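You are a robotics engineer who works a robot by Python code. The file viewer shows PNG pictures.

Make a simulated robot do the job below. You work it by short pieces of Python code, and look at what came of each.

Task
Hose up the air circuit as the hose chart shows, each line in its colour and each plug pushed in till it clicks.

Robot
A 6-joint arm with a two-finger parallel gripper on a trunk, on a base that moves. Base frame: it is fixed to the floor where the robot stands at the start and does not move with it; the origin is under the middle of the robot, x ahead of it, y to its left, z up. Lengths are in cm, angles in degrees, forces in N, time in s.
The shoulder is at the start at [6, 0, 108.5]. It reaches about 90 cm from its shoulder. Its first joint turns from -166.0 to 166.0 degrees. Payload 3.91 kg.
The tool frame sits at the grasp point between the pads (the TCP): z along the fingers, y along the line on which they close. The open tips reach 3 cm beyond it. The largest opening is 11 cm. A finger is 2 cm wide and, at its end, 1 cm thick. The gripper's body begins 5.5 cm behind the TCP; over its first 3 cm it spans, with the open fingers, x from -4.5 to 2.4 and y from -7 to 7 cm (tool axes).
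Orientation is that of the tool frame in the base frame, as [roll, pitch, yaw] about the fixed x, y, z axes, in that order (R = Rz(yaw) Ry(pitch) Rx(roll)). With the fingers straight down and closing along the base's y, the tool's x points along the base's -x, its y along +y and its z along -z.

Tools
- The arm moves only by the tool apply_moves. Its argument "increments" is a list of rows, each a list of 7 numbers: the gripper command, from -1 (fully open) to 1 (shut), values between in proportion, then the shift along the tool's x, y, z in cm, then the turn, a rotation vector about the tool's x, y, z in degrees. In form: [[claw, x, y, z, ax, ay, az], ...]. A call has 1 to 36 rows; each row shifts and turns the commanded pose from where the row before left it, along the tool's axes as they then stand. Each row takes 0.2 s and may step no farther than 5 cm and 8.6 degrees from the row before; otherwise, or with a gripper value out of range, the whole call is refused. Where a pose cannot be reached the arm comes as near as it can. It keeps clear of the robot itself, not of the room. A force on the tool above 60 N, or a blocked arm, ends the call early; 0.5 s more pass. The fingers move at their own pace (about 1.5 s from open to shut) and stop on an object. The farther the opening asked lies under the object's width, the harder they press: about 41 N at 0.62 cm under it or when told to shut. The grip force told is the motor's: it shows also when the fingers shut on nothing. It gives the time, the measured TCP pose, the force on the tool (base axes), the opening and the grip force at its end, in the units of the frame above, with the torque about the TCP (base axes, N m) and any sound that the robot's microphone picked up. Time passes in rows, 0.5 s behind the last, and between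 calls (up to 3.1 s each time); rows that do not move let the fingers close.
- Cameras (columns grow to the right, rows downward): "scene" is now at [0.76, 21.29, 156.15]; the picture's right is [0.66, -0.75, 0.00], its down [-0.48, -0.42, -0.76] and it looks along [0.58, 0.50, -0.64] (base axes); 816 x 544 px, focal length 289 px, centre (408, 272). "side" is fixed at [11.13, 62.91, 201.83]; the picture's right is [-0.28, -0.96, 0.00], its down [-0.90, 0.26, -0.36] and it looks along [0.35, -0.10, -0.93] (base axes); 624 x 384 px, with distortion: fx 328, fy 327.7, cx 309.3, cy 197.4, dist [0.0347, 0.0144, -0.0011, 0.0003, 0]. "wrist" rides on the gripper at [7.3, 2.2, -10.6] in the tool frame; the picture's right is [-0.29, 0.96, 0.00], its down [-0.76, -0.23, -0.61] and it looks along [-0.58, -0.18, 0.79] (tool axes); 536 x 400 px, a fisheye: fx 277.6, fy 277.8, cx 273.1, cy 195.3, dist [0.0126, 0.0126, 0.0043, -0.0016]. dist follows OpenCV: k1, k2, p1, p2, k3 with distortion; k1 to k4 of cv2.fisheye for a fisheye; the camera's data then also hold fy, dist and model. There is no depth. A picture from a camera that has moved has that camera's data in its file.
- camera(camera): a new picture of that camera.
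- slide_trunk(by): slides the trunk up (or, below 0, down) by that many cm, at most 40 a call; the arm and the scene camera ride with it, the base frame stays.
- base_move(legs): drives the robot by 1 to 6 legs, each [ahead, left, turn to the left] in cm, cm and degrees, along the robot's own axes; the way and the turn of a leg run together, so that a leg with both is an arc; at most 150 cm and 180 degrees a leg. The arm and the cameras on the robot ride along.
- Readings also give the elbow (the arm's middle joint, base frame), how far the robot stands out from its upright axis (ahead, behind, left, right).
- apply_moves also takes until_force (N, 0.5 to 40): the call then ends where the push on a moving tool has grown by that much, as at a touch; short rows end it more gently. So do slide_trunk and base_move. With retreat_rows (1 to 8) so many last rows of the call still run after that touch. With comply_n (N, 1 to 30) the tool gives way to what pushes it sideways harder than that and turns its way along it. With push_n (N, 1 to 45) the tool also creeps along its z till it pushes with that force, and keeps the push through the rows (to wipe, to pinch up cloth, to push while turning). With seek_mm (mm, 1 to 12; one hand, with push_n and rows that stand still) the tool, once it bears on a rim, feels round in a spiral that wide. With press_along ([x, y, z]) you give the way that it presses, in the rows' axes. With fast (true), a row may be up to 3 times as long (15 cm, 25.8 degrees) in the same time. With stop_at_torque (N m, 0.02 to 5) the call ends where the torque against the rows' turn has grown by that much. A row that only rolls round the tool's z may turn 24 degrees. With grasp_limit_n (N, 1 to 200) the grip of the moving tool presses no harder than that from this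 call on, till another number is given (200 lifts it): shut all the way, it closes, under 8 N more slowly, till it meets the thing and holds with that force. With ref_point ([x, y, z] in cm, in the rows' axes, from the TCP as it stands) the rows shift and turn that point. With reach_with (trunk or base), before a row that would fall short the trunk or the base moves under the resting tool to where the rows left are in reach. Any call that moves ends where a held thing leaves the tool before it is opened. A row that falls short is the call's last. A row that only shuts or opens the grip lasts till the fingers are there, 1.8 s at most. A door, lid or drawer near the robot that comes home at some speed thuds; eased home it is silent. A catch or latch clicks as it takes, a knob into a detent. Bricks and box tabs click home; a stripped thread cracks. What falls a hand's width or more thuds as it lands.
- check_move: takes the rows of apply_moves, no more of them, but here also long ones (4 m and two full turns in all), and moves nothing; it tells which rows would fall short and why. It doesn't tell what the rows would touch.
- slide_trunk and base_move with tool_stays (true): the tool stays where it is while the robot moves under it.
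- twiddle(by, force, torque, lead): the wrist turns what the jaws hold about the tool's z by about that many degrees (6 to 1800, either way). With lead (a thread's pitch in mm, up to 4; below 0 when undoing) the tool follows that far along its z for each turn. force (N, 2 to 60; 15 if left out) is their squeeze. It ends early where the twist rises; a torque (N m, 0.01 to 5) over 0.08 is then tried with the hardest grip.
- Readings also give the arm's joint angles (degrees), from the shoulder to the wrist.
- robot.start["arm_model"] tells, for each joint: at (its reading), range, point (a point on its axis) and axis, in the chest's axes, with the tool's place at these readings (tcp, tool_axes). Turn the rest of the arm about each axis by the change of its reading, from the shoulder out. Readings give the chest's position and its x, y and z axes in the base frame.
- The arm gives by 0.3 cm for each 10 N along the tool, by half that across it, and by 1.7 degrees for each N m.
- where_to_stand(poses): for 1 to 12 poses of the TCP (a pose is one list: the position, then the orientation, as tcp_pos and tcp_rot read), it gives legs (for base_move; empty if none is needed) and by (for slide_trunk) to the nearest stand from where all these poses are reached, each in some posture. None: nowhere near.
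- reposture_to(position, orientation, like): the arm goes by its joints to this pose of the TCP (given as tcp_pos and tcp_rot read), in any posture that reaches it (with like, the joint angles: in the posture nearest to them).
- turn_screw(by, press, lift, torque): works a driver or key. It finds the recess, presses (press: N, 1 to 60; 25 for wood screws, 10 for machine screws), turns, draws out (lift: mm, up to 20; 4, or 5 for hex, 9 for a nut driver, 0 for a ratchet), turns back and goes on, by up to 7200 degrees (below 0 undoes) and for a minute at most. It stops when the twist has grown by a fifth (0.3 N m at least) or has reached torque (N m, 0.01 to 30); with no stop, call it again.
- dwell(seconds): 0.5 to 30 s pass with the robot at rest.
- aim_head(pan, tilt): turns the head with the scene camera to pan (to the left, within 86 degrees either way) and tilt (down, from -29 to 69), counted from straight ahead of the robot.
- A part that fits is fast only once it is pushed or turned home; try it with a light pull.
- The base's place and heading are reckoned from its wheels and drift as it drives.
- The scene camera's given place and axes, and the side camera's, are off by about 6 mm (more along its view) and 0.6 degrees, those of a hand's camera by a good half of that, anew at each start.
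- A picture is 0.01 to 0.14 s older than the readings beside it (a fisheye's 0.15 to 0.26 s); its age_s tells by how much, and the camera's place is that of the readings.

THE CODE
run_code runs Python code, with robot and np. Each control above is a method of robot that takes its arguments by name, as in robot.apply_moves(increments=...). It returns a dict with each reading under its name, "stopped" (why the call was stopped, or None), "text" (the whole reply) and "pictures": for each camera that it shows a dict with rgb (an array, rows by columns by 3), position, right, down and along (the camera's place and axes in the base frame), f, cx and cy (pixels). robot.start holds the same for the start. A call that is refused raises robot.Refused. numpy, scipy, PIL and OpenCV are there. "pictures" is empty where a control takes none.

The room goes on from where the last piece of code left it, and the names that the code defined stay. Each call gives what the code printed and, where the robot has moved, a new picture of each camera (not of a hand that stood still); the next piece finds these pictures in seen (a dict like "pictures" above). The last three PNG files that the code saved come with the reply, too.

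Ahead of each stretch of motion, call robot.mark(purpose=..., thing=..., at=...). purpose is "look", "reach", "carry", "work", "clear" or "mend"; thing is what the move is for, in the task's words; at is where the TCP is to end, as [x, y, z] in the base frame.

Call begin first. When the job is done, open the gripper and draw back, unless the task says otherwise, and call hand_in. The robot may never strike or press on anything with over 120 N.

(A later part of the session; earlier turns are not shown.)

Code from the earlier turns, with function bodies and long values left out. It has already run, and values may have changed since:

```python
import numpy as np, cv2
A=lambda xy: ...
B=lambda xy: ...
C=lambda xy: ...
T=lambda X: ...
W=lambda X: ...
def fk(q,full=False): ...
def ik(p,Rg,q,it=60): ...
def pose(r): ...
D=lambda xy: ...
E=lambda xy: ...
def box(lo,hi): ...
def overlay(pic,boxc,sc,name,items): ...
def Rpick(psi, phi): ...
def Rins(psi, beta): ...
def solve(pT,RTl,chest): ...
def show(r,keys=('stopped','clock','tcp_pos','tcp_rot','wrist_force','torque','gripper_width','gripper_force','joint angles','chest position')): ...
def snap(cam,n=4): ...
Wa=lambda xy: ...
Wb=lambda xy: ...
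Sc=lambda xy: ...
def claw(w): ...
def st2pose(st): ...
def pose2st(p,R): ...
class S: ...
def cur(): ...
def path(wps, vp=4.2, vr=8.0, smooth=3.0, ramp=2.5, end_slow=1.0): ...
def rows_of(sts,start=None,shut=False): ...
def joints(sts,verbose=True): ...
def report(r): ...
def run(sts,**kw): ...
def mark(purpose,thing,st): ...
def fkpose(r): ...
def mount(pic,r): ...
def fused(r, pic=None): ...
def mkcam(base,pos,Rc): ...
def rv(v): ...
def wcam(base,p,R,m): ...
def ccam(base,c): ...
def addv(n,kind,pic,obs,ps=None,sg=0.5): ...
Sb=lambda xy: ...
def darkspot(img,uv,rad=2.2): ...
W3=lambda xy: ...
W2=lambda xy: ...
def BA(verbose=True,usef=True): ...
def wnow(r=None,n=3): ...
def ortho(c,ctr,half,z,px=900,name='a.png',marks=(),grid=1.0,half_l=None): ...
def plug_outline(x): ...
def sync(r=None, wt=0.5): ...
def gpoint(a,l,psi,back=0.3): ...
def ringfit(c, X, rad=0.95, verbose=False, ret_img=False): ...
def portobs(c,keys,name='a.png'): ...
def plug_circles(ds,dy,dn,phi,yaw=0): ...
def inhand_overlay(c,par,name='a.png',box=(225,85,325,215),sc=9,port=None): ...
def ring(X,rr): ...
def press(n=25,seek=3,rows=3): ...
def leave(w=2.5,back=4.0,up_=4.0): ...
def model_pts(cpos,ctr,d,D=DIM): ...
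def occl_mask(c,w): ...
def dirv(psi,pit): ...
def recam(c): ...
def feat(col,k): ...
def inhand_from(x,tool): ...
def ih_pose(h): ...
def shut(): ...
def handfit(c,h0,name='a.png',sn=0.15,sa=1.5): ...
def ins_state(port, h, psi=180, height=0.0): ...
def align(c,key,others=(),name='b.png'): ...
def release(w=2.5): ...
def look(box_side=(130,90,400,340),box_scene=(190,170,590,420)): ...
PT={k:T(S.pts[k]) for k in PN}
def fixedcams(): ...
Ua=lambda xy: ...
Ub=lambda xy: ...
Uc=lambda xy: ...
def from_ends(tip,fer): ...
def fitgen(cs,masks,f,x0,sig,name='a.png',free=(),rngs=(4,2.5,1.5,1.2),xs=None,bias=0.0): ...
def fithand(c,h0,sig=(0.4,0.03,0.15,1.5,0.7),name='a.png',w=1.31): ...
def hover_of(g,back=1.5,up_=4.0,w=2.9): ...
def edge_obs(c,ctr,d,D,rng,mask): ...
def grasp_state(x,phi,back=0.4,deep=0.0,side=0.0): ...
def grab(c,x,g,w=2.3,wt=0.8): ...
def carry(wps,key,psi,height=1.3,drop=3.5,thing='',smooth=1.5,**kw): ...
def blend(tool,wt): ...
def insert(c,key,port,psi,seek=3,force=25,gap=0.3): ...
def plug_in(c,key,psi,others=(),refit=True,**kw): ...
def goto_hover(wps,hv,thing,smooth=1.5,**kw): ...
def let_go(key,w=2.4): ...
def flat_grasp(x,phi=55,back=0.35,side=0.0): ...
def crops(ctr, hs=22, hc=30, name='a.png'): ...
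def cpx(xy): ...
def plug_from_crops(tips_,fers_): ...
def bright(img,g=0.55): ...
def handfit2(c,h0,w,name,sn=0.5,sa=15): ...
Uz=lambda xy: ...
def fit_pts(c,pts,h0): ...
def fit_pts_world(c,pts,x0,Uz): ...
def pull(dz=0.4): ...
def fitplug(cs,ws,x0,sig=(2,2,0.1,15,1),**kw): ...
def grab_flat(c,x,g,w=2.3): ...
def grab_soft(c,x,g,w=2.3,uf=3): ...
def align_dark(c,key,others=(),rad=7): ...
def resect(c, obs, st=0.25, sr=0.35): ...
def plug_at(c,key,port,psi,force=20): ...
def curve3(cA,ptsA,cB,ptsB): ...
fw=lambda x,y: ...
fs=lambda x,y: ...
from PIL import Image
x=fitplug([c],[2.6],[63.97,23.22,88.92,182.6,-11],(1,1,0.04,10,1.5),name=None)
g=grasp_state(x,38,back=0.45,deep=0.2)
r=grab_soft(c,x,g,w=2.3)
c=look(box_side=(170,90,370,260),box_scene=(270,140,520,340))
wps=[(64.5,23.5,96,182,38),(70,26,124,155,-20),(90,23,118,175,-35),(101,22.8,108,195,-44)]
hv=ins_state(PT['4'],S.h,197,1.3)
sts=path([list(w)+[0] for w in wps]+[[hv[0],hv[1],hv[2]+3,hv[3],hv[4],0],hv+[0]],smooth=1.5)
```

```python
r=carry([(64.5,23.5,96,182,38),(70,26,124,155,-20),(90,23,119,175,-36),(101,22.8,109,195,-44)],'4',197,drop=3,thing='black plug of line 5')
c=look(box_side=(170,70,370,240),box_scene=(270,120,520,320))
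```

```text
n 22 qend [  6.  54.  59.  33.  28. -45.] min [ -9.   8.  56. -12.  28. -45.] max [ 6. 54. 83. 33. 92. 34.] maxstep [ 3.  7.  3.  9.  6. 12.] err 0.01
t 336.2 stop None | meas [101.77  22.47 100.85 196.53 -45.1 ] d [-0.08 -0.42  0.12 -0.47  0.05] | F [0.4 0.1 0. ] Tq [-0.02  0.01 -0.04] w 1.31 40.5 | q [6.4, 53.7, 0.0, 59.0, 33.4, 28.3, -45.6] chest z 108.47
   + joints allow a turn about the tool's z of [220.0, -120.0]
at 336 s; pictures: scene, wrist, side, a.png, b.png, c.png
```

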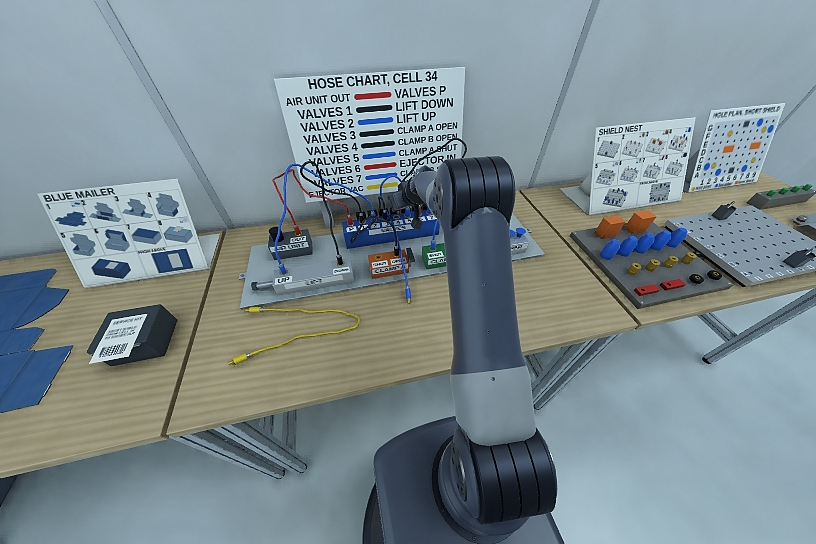

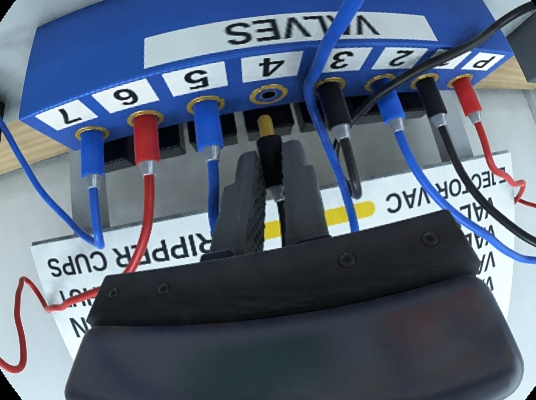

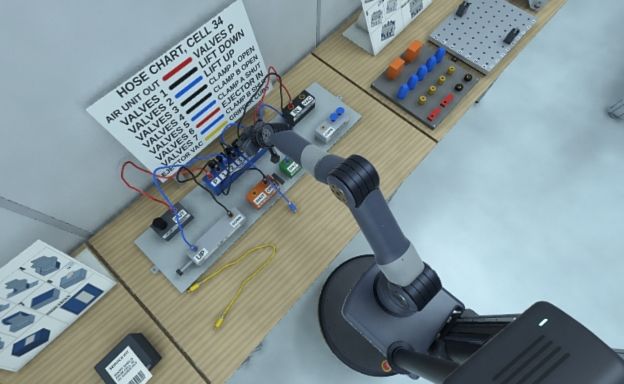

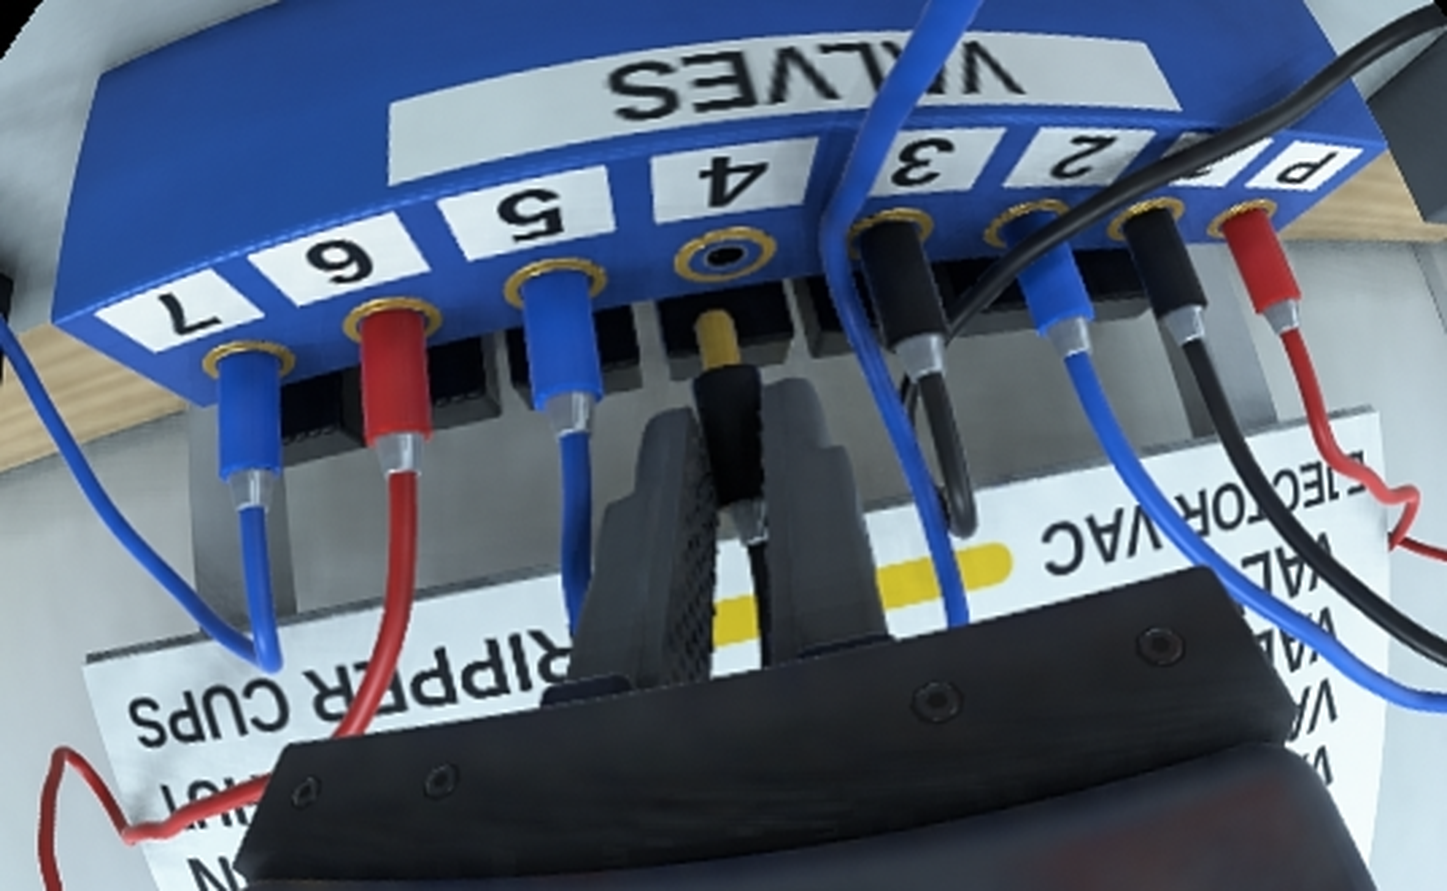

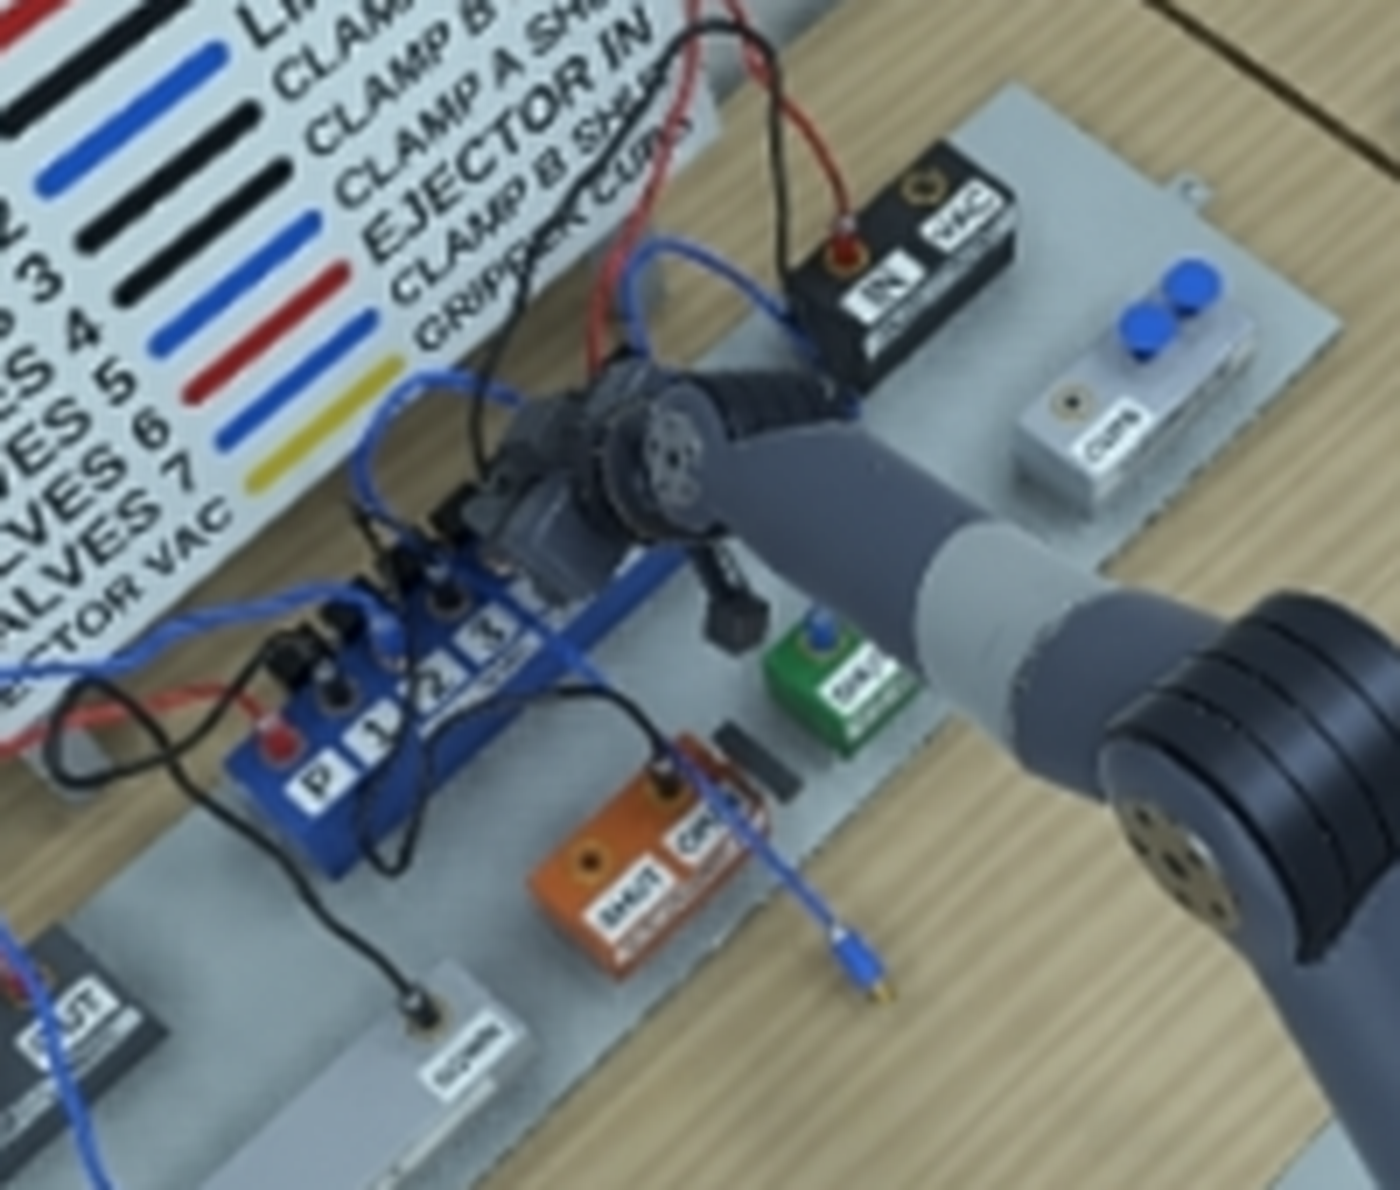

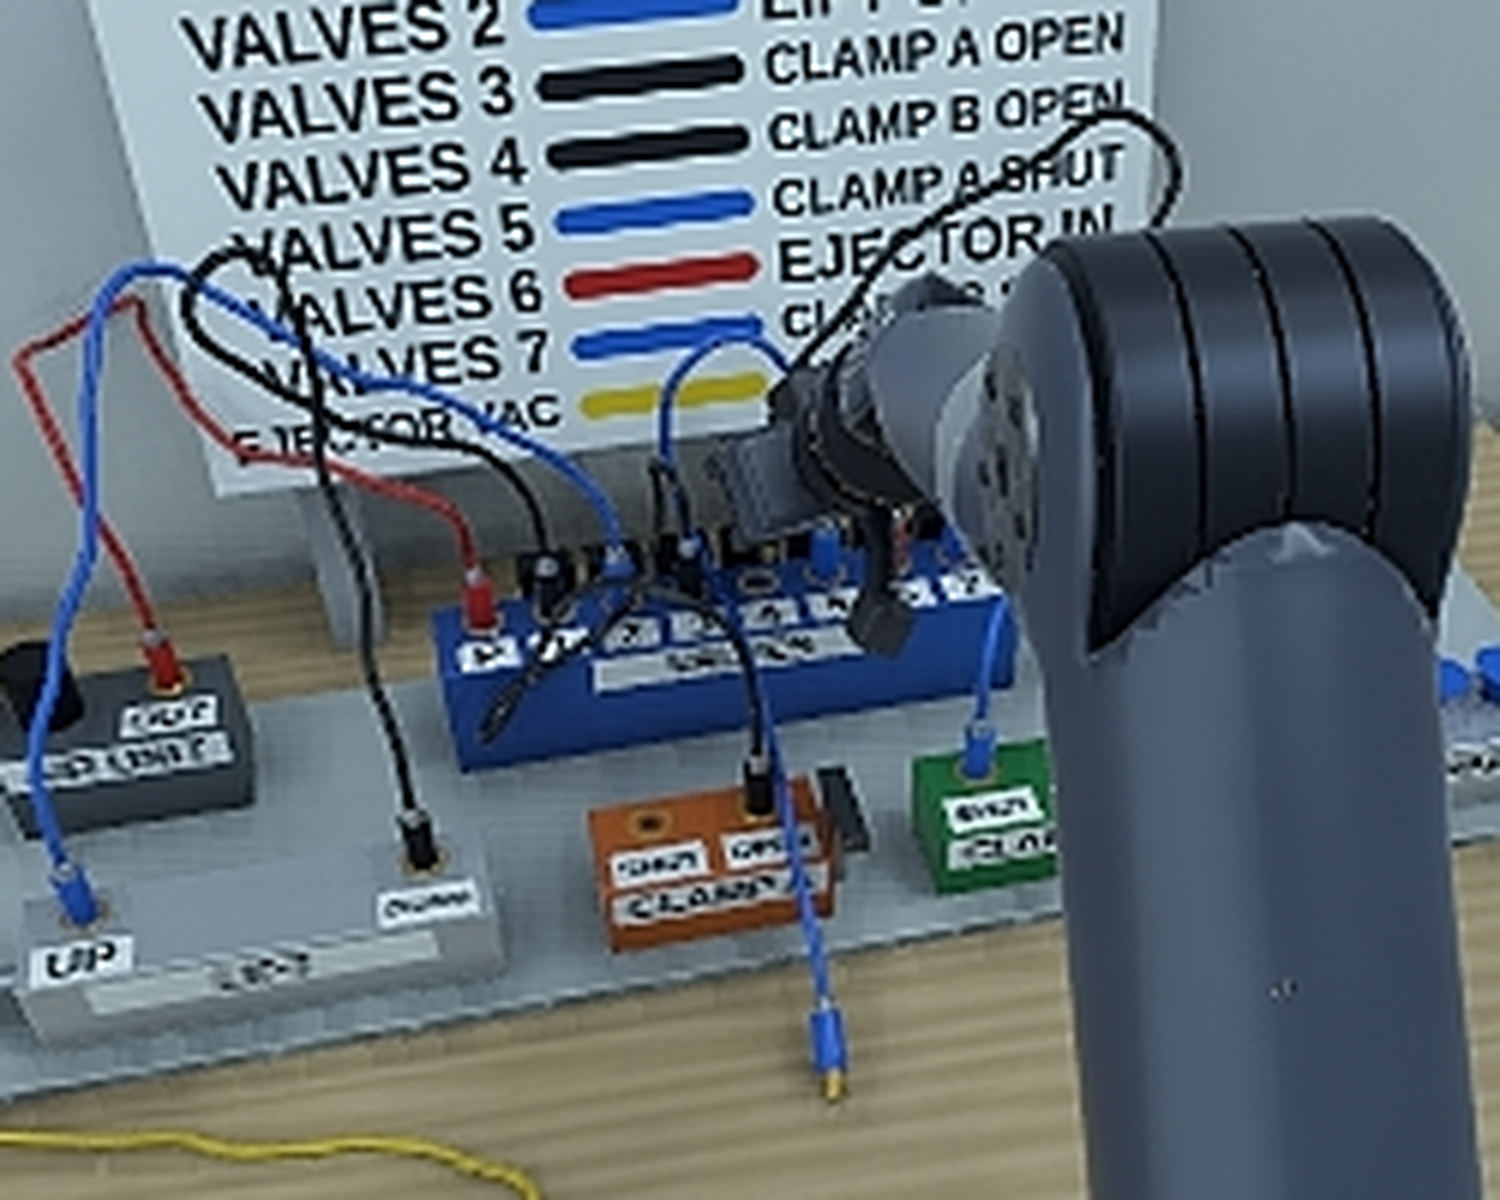

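```python
c=wnow()
ok=plug_in(c,'4',197,others=(),force=20);print(ok)
```

```text
fit [ 0.423 -0.038  0.25  45.326 -0.012 -0.094] +- [0.02  0.01  0.048 0.512 0.215 0.091] pts [40]
4 [268.1  94.4] [0.14 0.11] 56.1 1.03
port shift [0.03 0.09 0.06]
corr [ 0.04  0.46 -1.05  0.36  0.49]
t 337.0 stop None | meas [101.89  23.02  99.81 197.1  -45.1 ] d [ 0.03  0.04  0.02  0.1  -0.43] | F [0.  0.2 0.1] Tq [0.02 0.01 0.03] w 1.31 40.9 | q [5.8, 54.6, 0.0, 59.2, 34.3, 27.3, -46.6] chest z 108.47
   + joints allow a turn about the tool's z of [220.0, -120.0]
t 340.2 stop stopped in row 3: it sank and bears again, or is held from two sides; the commanded pose is now the measured one | meas [101.8   22.89  98.08 196.81 -46.  ] d [-0.07 -0.09 -1.72 -0.19 -1.33] | F [-2.4 -0.3  2.5] Tq [ 0.04  0.03 -0.01] w 1.31 40.6 | q [5.9, 55.8, 0.0, 60.8, 38.8, 24.1, -51.5] chest z 108.45
   + mean force [-0.73, -1.34, 6.08]
   + joints allow a turn about the tool's z of [220.0, -120.0]
   + the tool went since the first touch [-0.06, -0.06, -1.17]
   + heard snap
   + stopped in row 3 it sank and bears again, or is held from two sides; the commanded pose is now the measured one
depth 1.42 lateral [-0.07 -0.09] heard snap
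t 340.7 stop None | meas [101.81  22.89  98.07 196.85 -45.5 ] d [ 0.02  0.   -0.33  0.03  0.5 ] | F [-3.4 -0.5 -2.2] Tq [-0.08  0.22  0.01] w 1.31 41.1 | q [5.8, 55.8, 0.0, 60.5, 37.8, 24.6, -50.6] chest z 108.46
   + joints allow a turn about the tool's z of [220.0, -120.0]
PULL rose -0.01 Fz -2.2
False
at 341 s; pictures: scene, wrist, side, d.png, e.png
```

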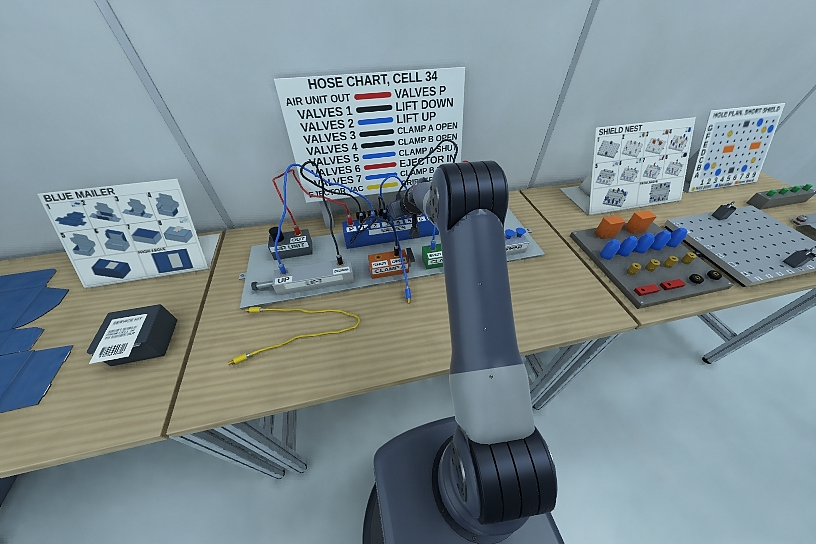

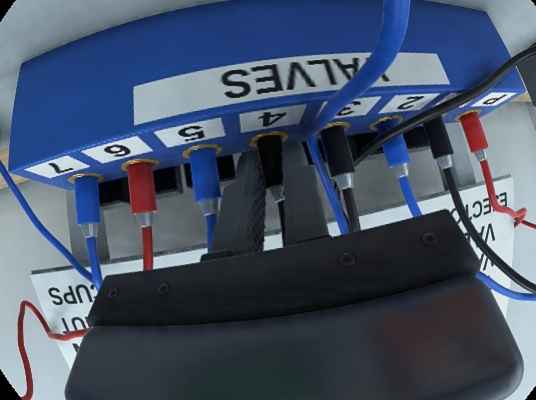

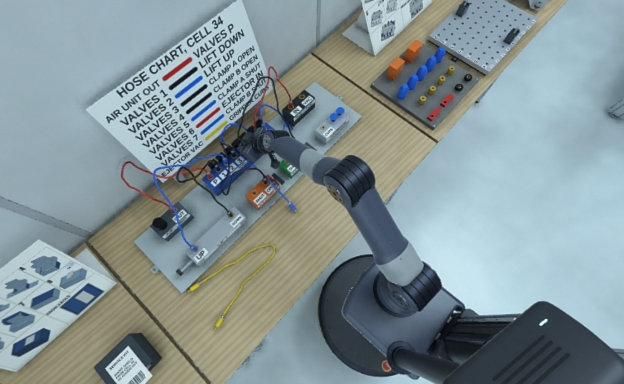

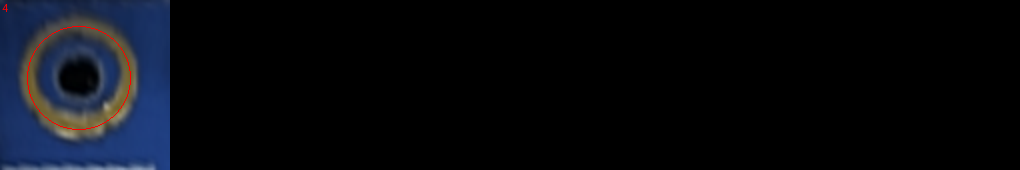

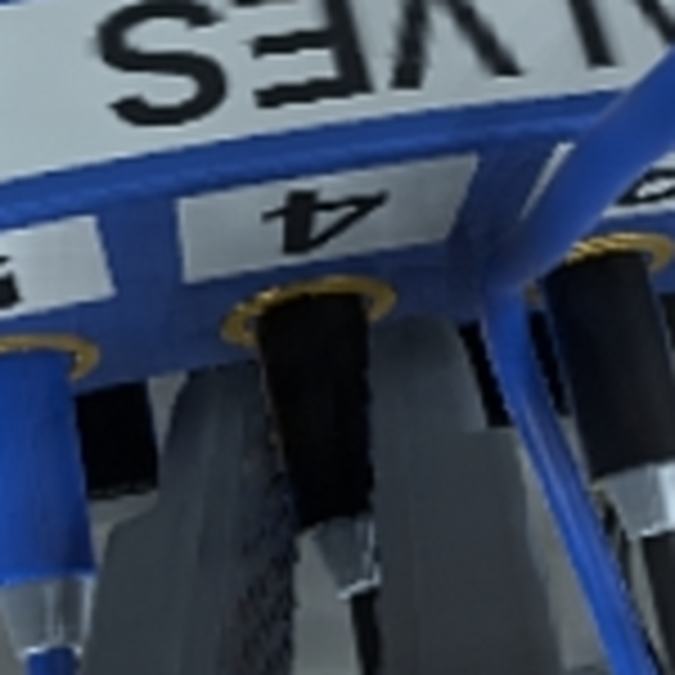

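```python
crops([72,24.3,89.7],hs=18,hc=24,name='a.png')
c=look(box_side=(190,70,370,240),box_scene=(300,130,520,320))
crops([72,24.3,89.7],hs=18,hc=24,name='a.png')
```

```text
at 341 s; pictures: b.png, c.png, a.png
```

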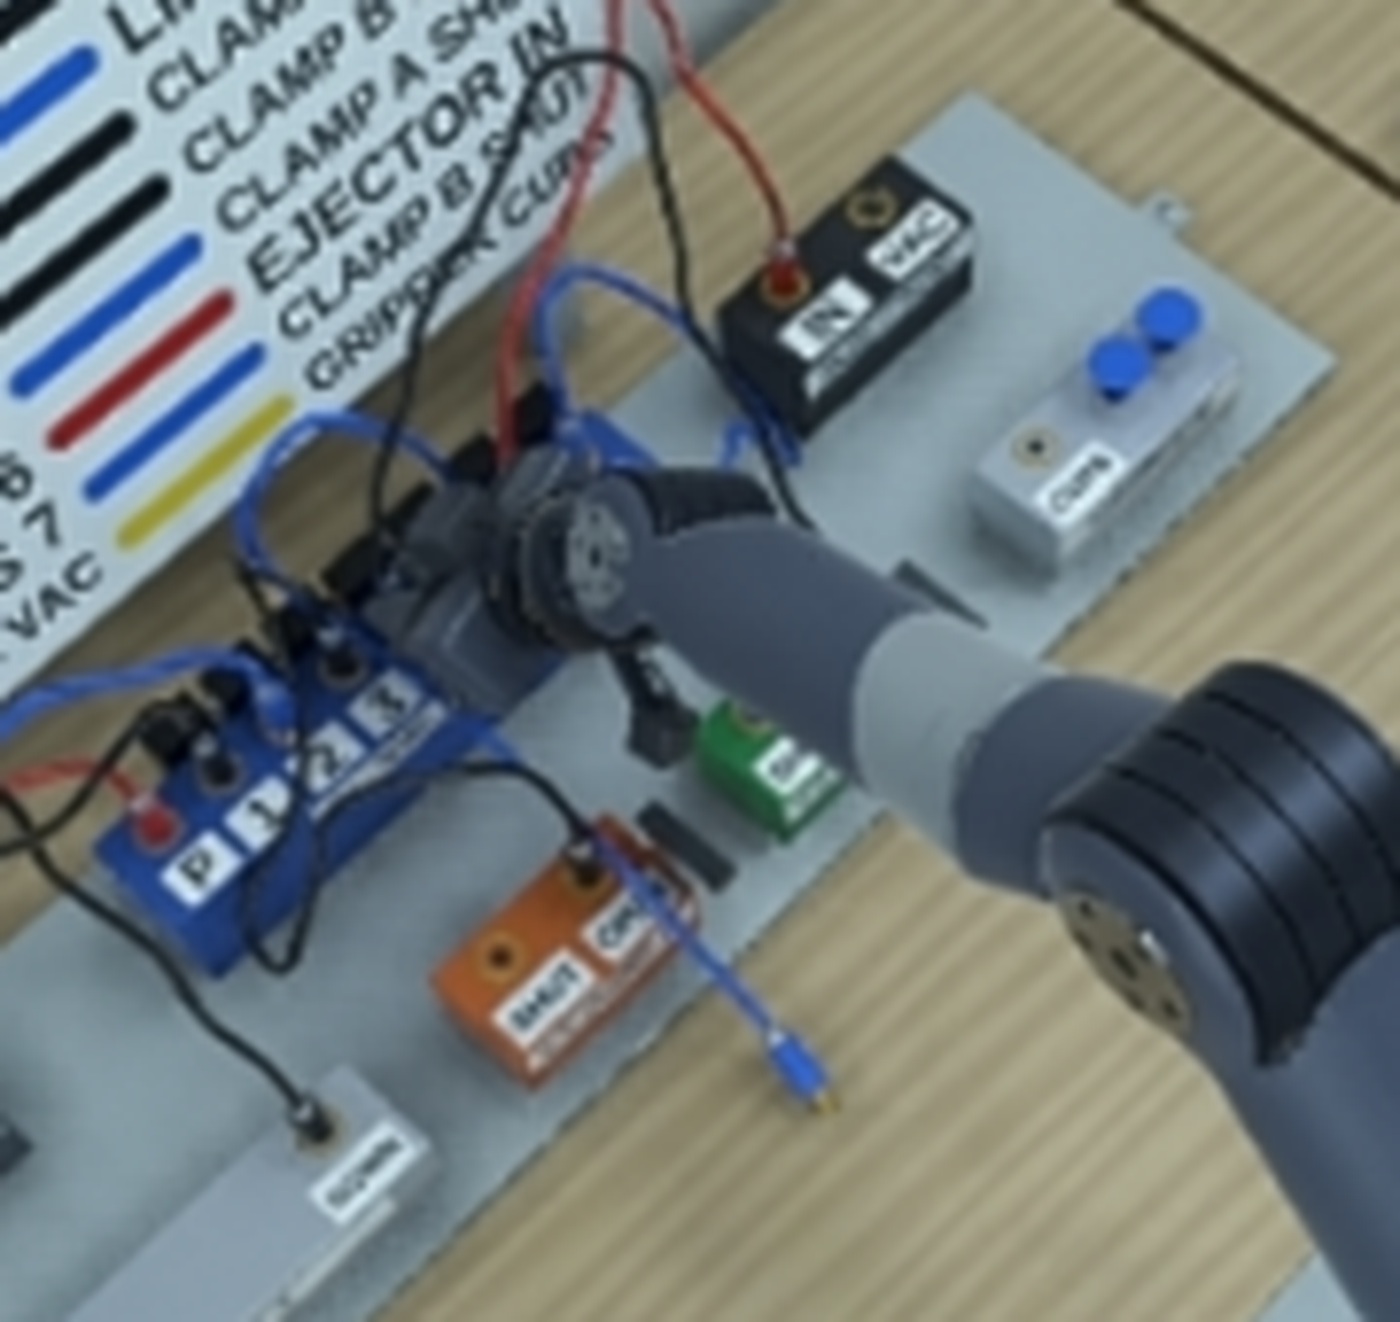

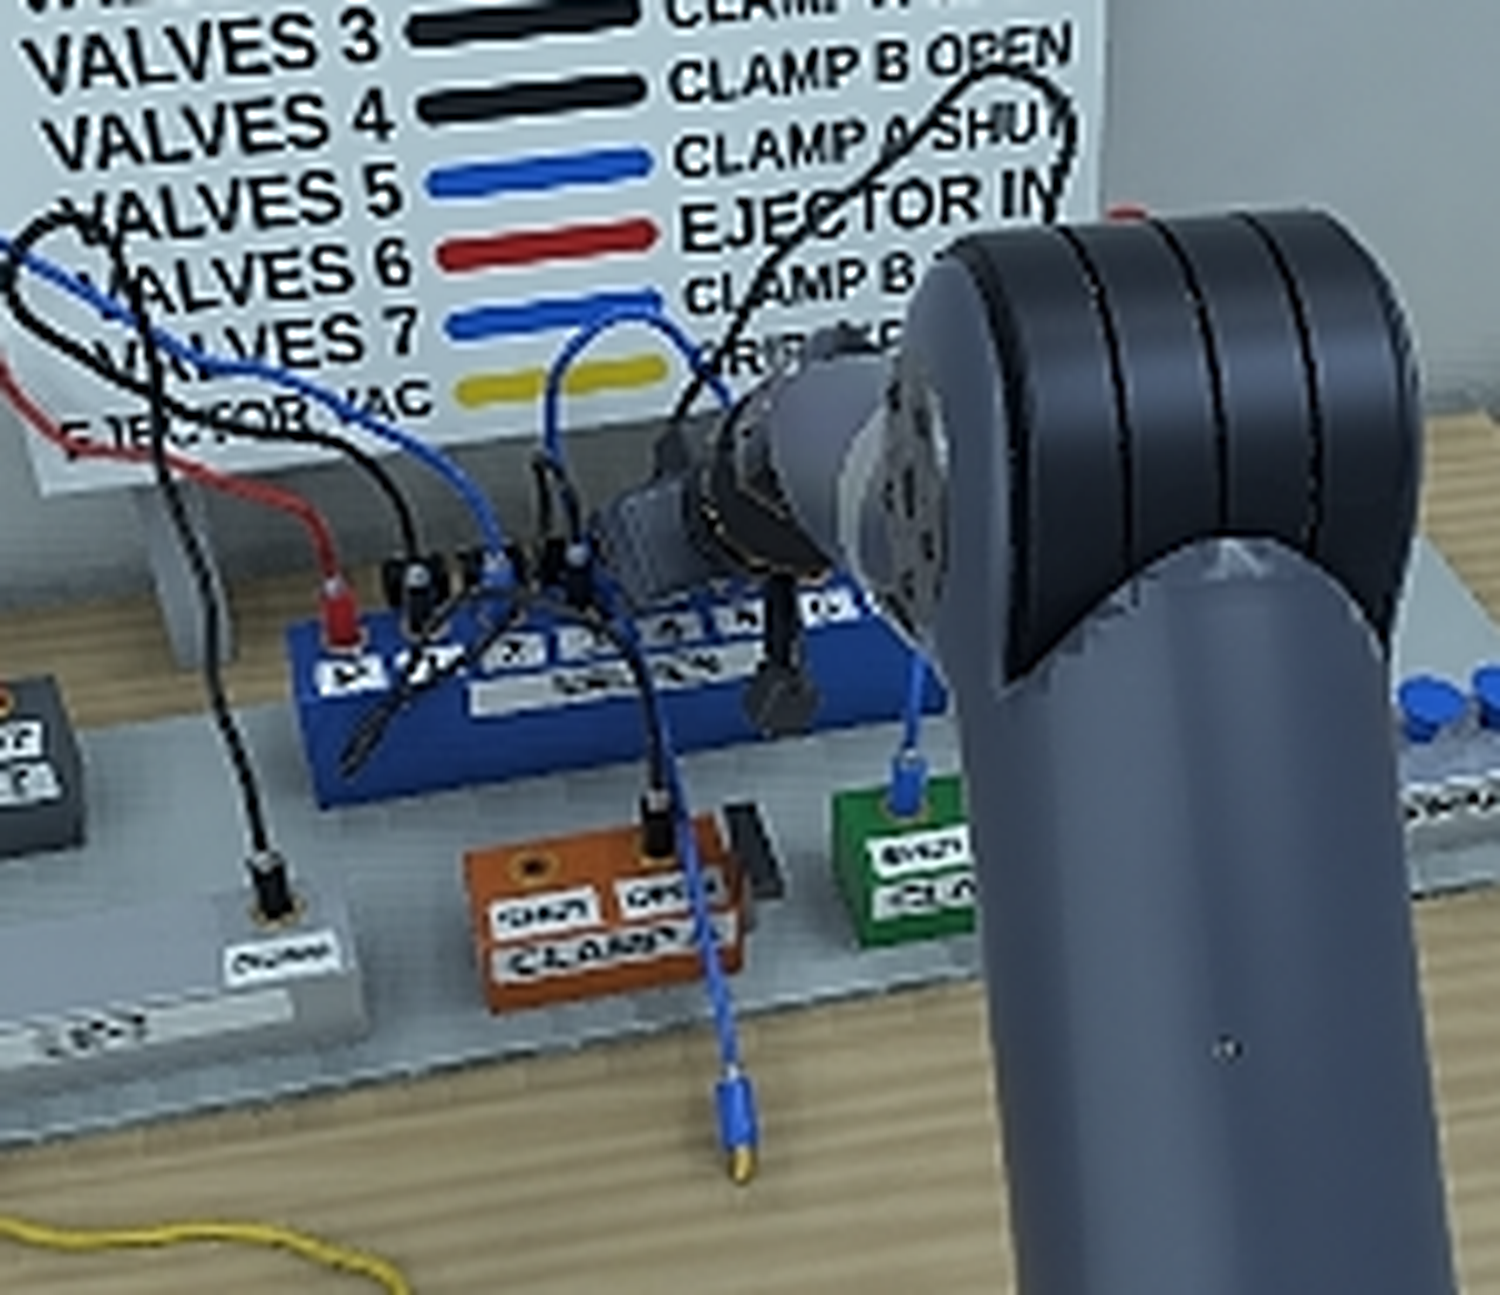

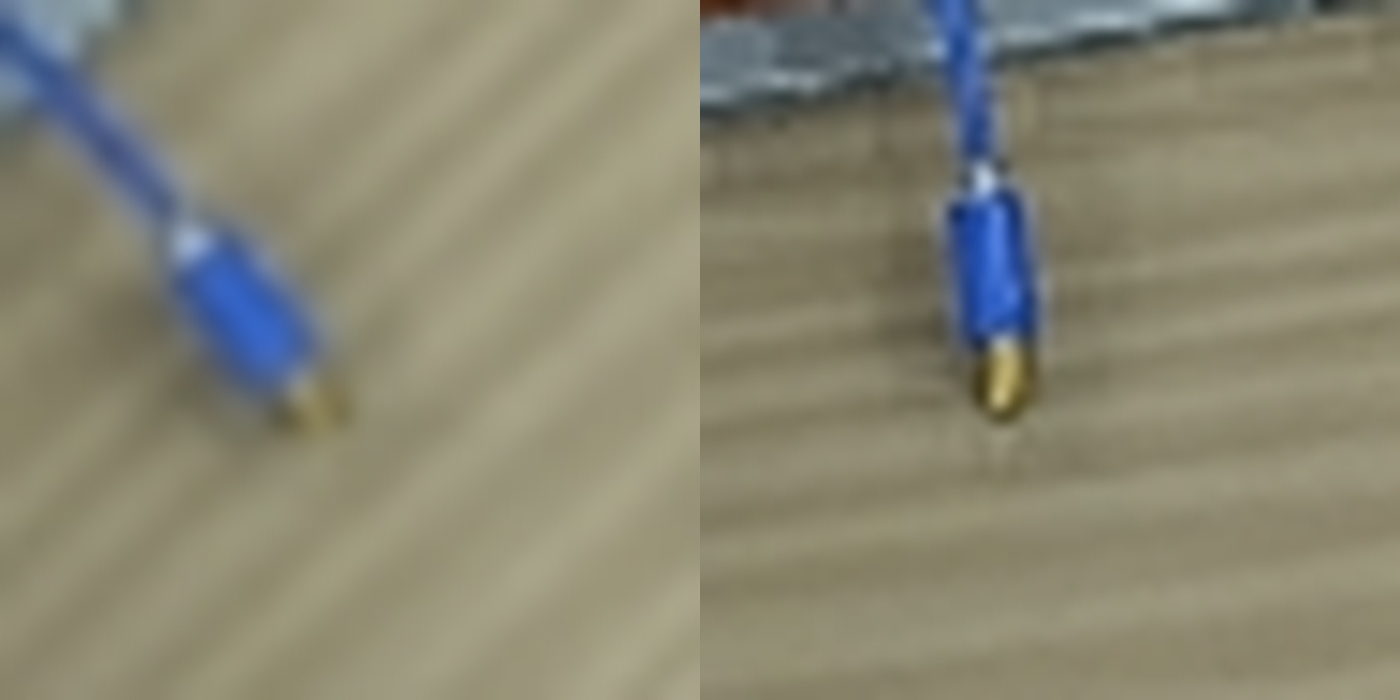

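```python
x0=plug_from_crops([(328,425),(1002,412)],[(178,228),(982,165)])
print(x0)
for psi in (140,150,160,170,180,190,200,210):
    hv=ins_state(PT['AS'],[0.42,-0.03,0.26,46,0],psi,0.0)
    print(psi,end=' ');joints(np.array([hv+[0]]*2))
```

```text
[ 74.13  25.02  89.74 174.05 -32.6 ] len 4.83 [0.04 0.04 0.05 0.05]
[ 74.12985702  25.0212125   89.74072487 174.05052142 -32.59889733]
140 n 2 qend [-21.  47.  80. -58.  47. 102.] min [-21.  47.  60. -58.  25. -51.] max [  6.  56.  80.  38.  47. 102.] maxstep [ 27.   9.  19.  96.  22. 153.] err 0.01
150 n 2 qend [-20.  44.  85. -63.  38.  98.] min [-20.  44.  60. -63.  25. -51.] max [ 6. 56. 85. 38. 38. 98.] maxstep [ 25.  12.  25. 100.  13. 149.] err 0.0
160 n 2 qend [-17.  42.  90. -67.  28.  94.] min [-17.  42.  60. -67.  25. -51.] max [ 6. 56. 90. 38. 28. 94.] maxstep [ 23.  14.  29. 105.   3. 145.] err 0.0
170 n 2 qend [-14.  40.  93. -71.  18.  89.] min [-14.  40.  60. -71.  18. -51.] max [ 6. 56. 93. 38. 25. 89.] maxstep [ 20.  16.  32. 109.   6. 140.] err 0.0
180 n 2 qend [-11.  39.  95. -71.   9.  80.] min [-11.  39.  60. -71.   9. -51.] max [ 6. 56. 95. 38. 25. 80.] maxstep [ 16.  17.  34. 109.  16. 130.] err 0.0
190 n 2 qend [ -7.  39.  95.  31.   2. -32.] min [ -7.  39.  60.  31.   2. -51.] max [  6.  56.  95.  38.  25. -32.] maxstep [13. 17. 35.  7. 22. 19.] err 0.01
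200 n 2 qend [ -3.  39.  94.  72.  11. -83.] min [ -3.  39.  60.  38.  11. -83.] max [  6.  56.  94.  72.  25. -51.] maxstep [ 9. 17. 34. 34. 13. 32.] err 0.01
210 n 2 qend [  0.  40.  92.  71.  21. -91.] min [  0.  40.  60.  38.  21. -91.] max [  6.  56.  92.  71.  25. -51.] maxstep [ 6. 15. 32. 33.  4. 40.] err 0.0
at 341 s; pictures: none, as the robot has not moved
```

```python
S.col='blue'
g=grasp_state(x0,14,back=0.45,deep=0.25);print(g)
let_go('4',2.2)
r=goto_hover([leave(2.2,4,3.5),(88,21.5,108,190,-25,2.4),(76,24.5,101,176,6,2.6)],hover_of(g,1.5,4,w=2.6),'free blue plug of line 6')
c=look(box_side=(190,70,370,240),box_scene=(300,130,520,320))
```

```text
[74.64088643309825, 24.96795668402929, 89.77254873660284, 174.05052142296827, 14]
t 342.0 stop None | meas [101.81  22.89  98.09 196.89 -45.3 ] d [ 0.02  0.   -0.31  0.07  0.7 ] | F [ 0.1  0.3 -0.5] Tq [-0.01  0.01 -0.01] w 2.22 0.1 | q [5.8, 55.8, 0.0, 60.4, 37.3, 24.9, -50.0] chest z 108.47
   + mean force [-0.06, 0.25, 0.2]
   + joints allow a turn about the tool's z of [220.0, -120.0]
n 12 qend [-1. 47. 72.  2. 75.  7.] min [ -1.  34.  60.  -0.  25. -51.] max [ 7. 56. 75. 38. 75.  7.] maxstep [ 2.  6.  5. 12. 10. 13.] err 0.0
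t 344.8 stop None | meas [ 76.12  25.04  93.72 173.89  13.2 ] d [-0.01  0.22 -0.05 -0.17 -0.8 ] | F [ 0.3 -0.3  0.1] Tq [ 0.01 -0.04  0.  ] w 2.51 0.0 | q [-0.6, 47.1, 0.0, 72.6, 2.2, 73.3, 7.3] chest z 108.47
   + joints allow a turn about the tool's z of [160.0, -180.0]
at 345 s; pictures: scene, wrist, side, a.png, b.png, c.png
```

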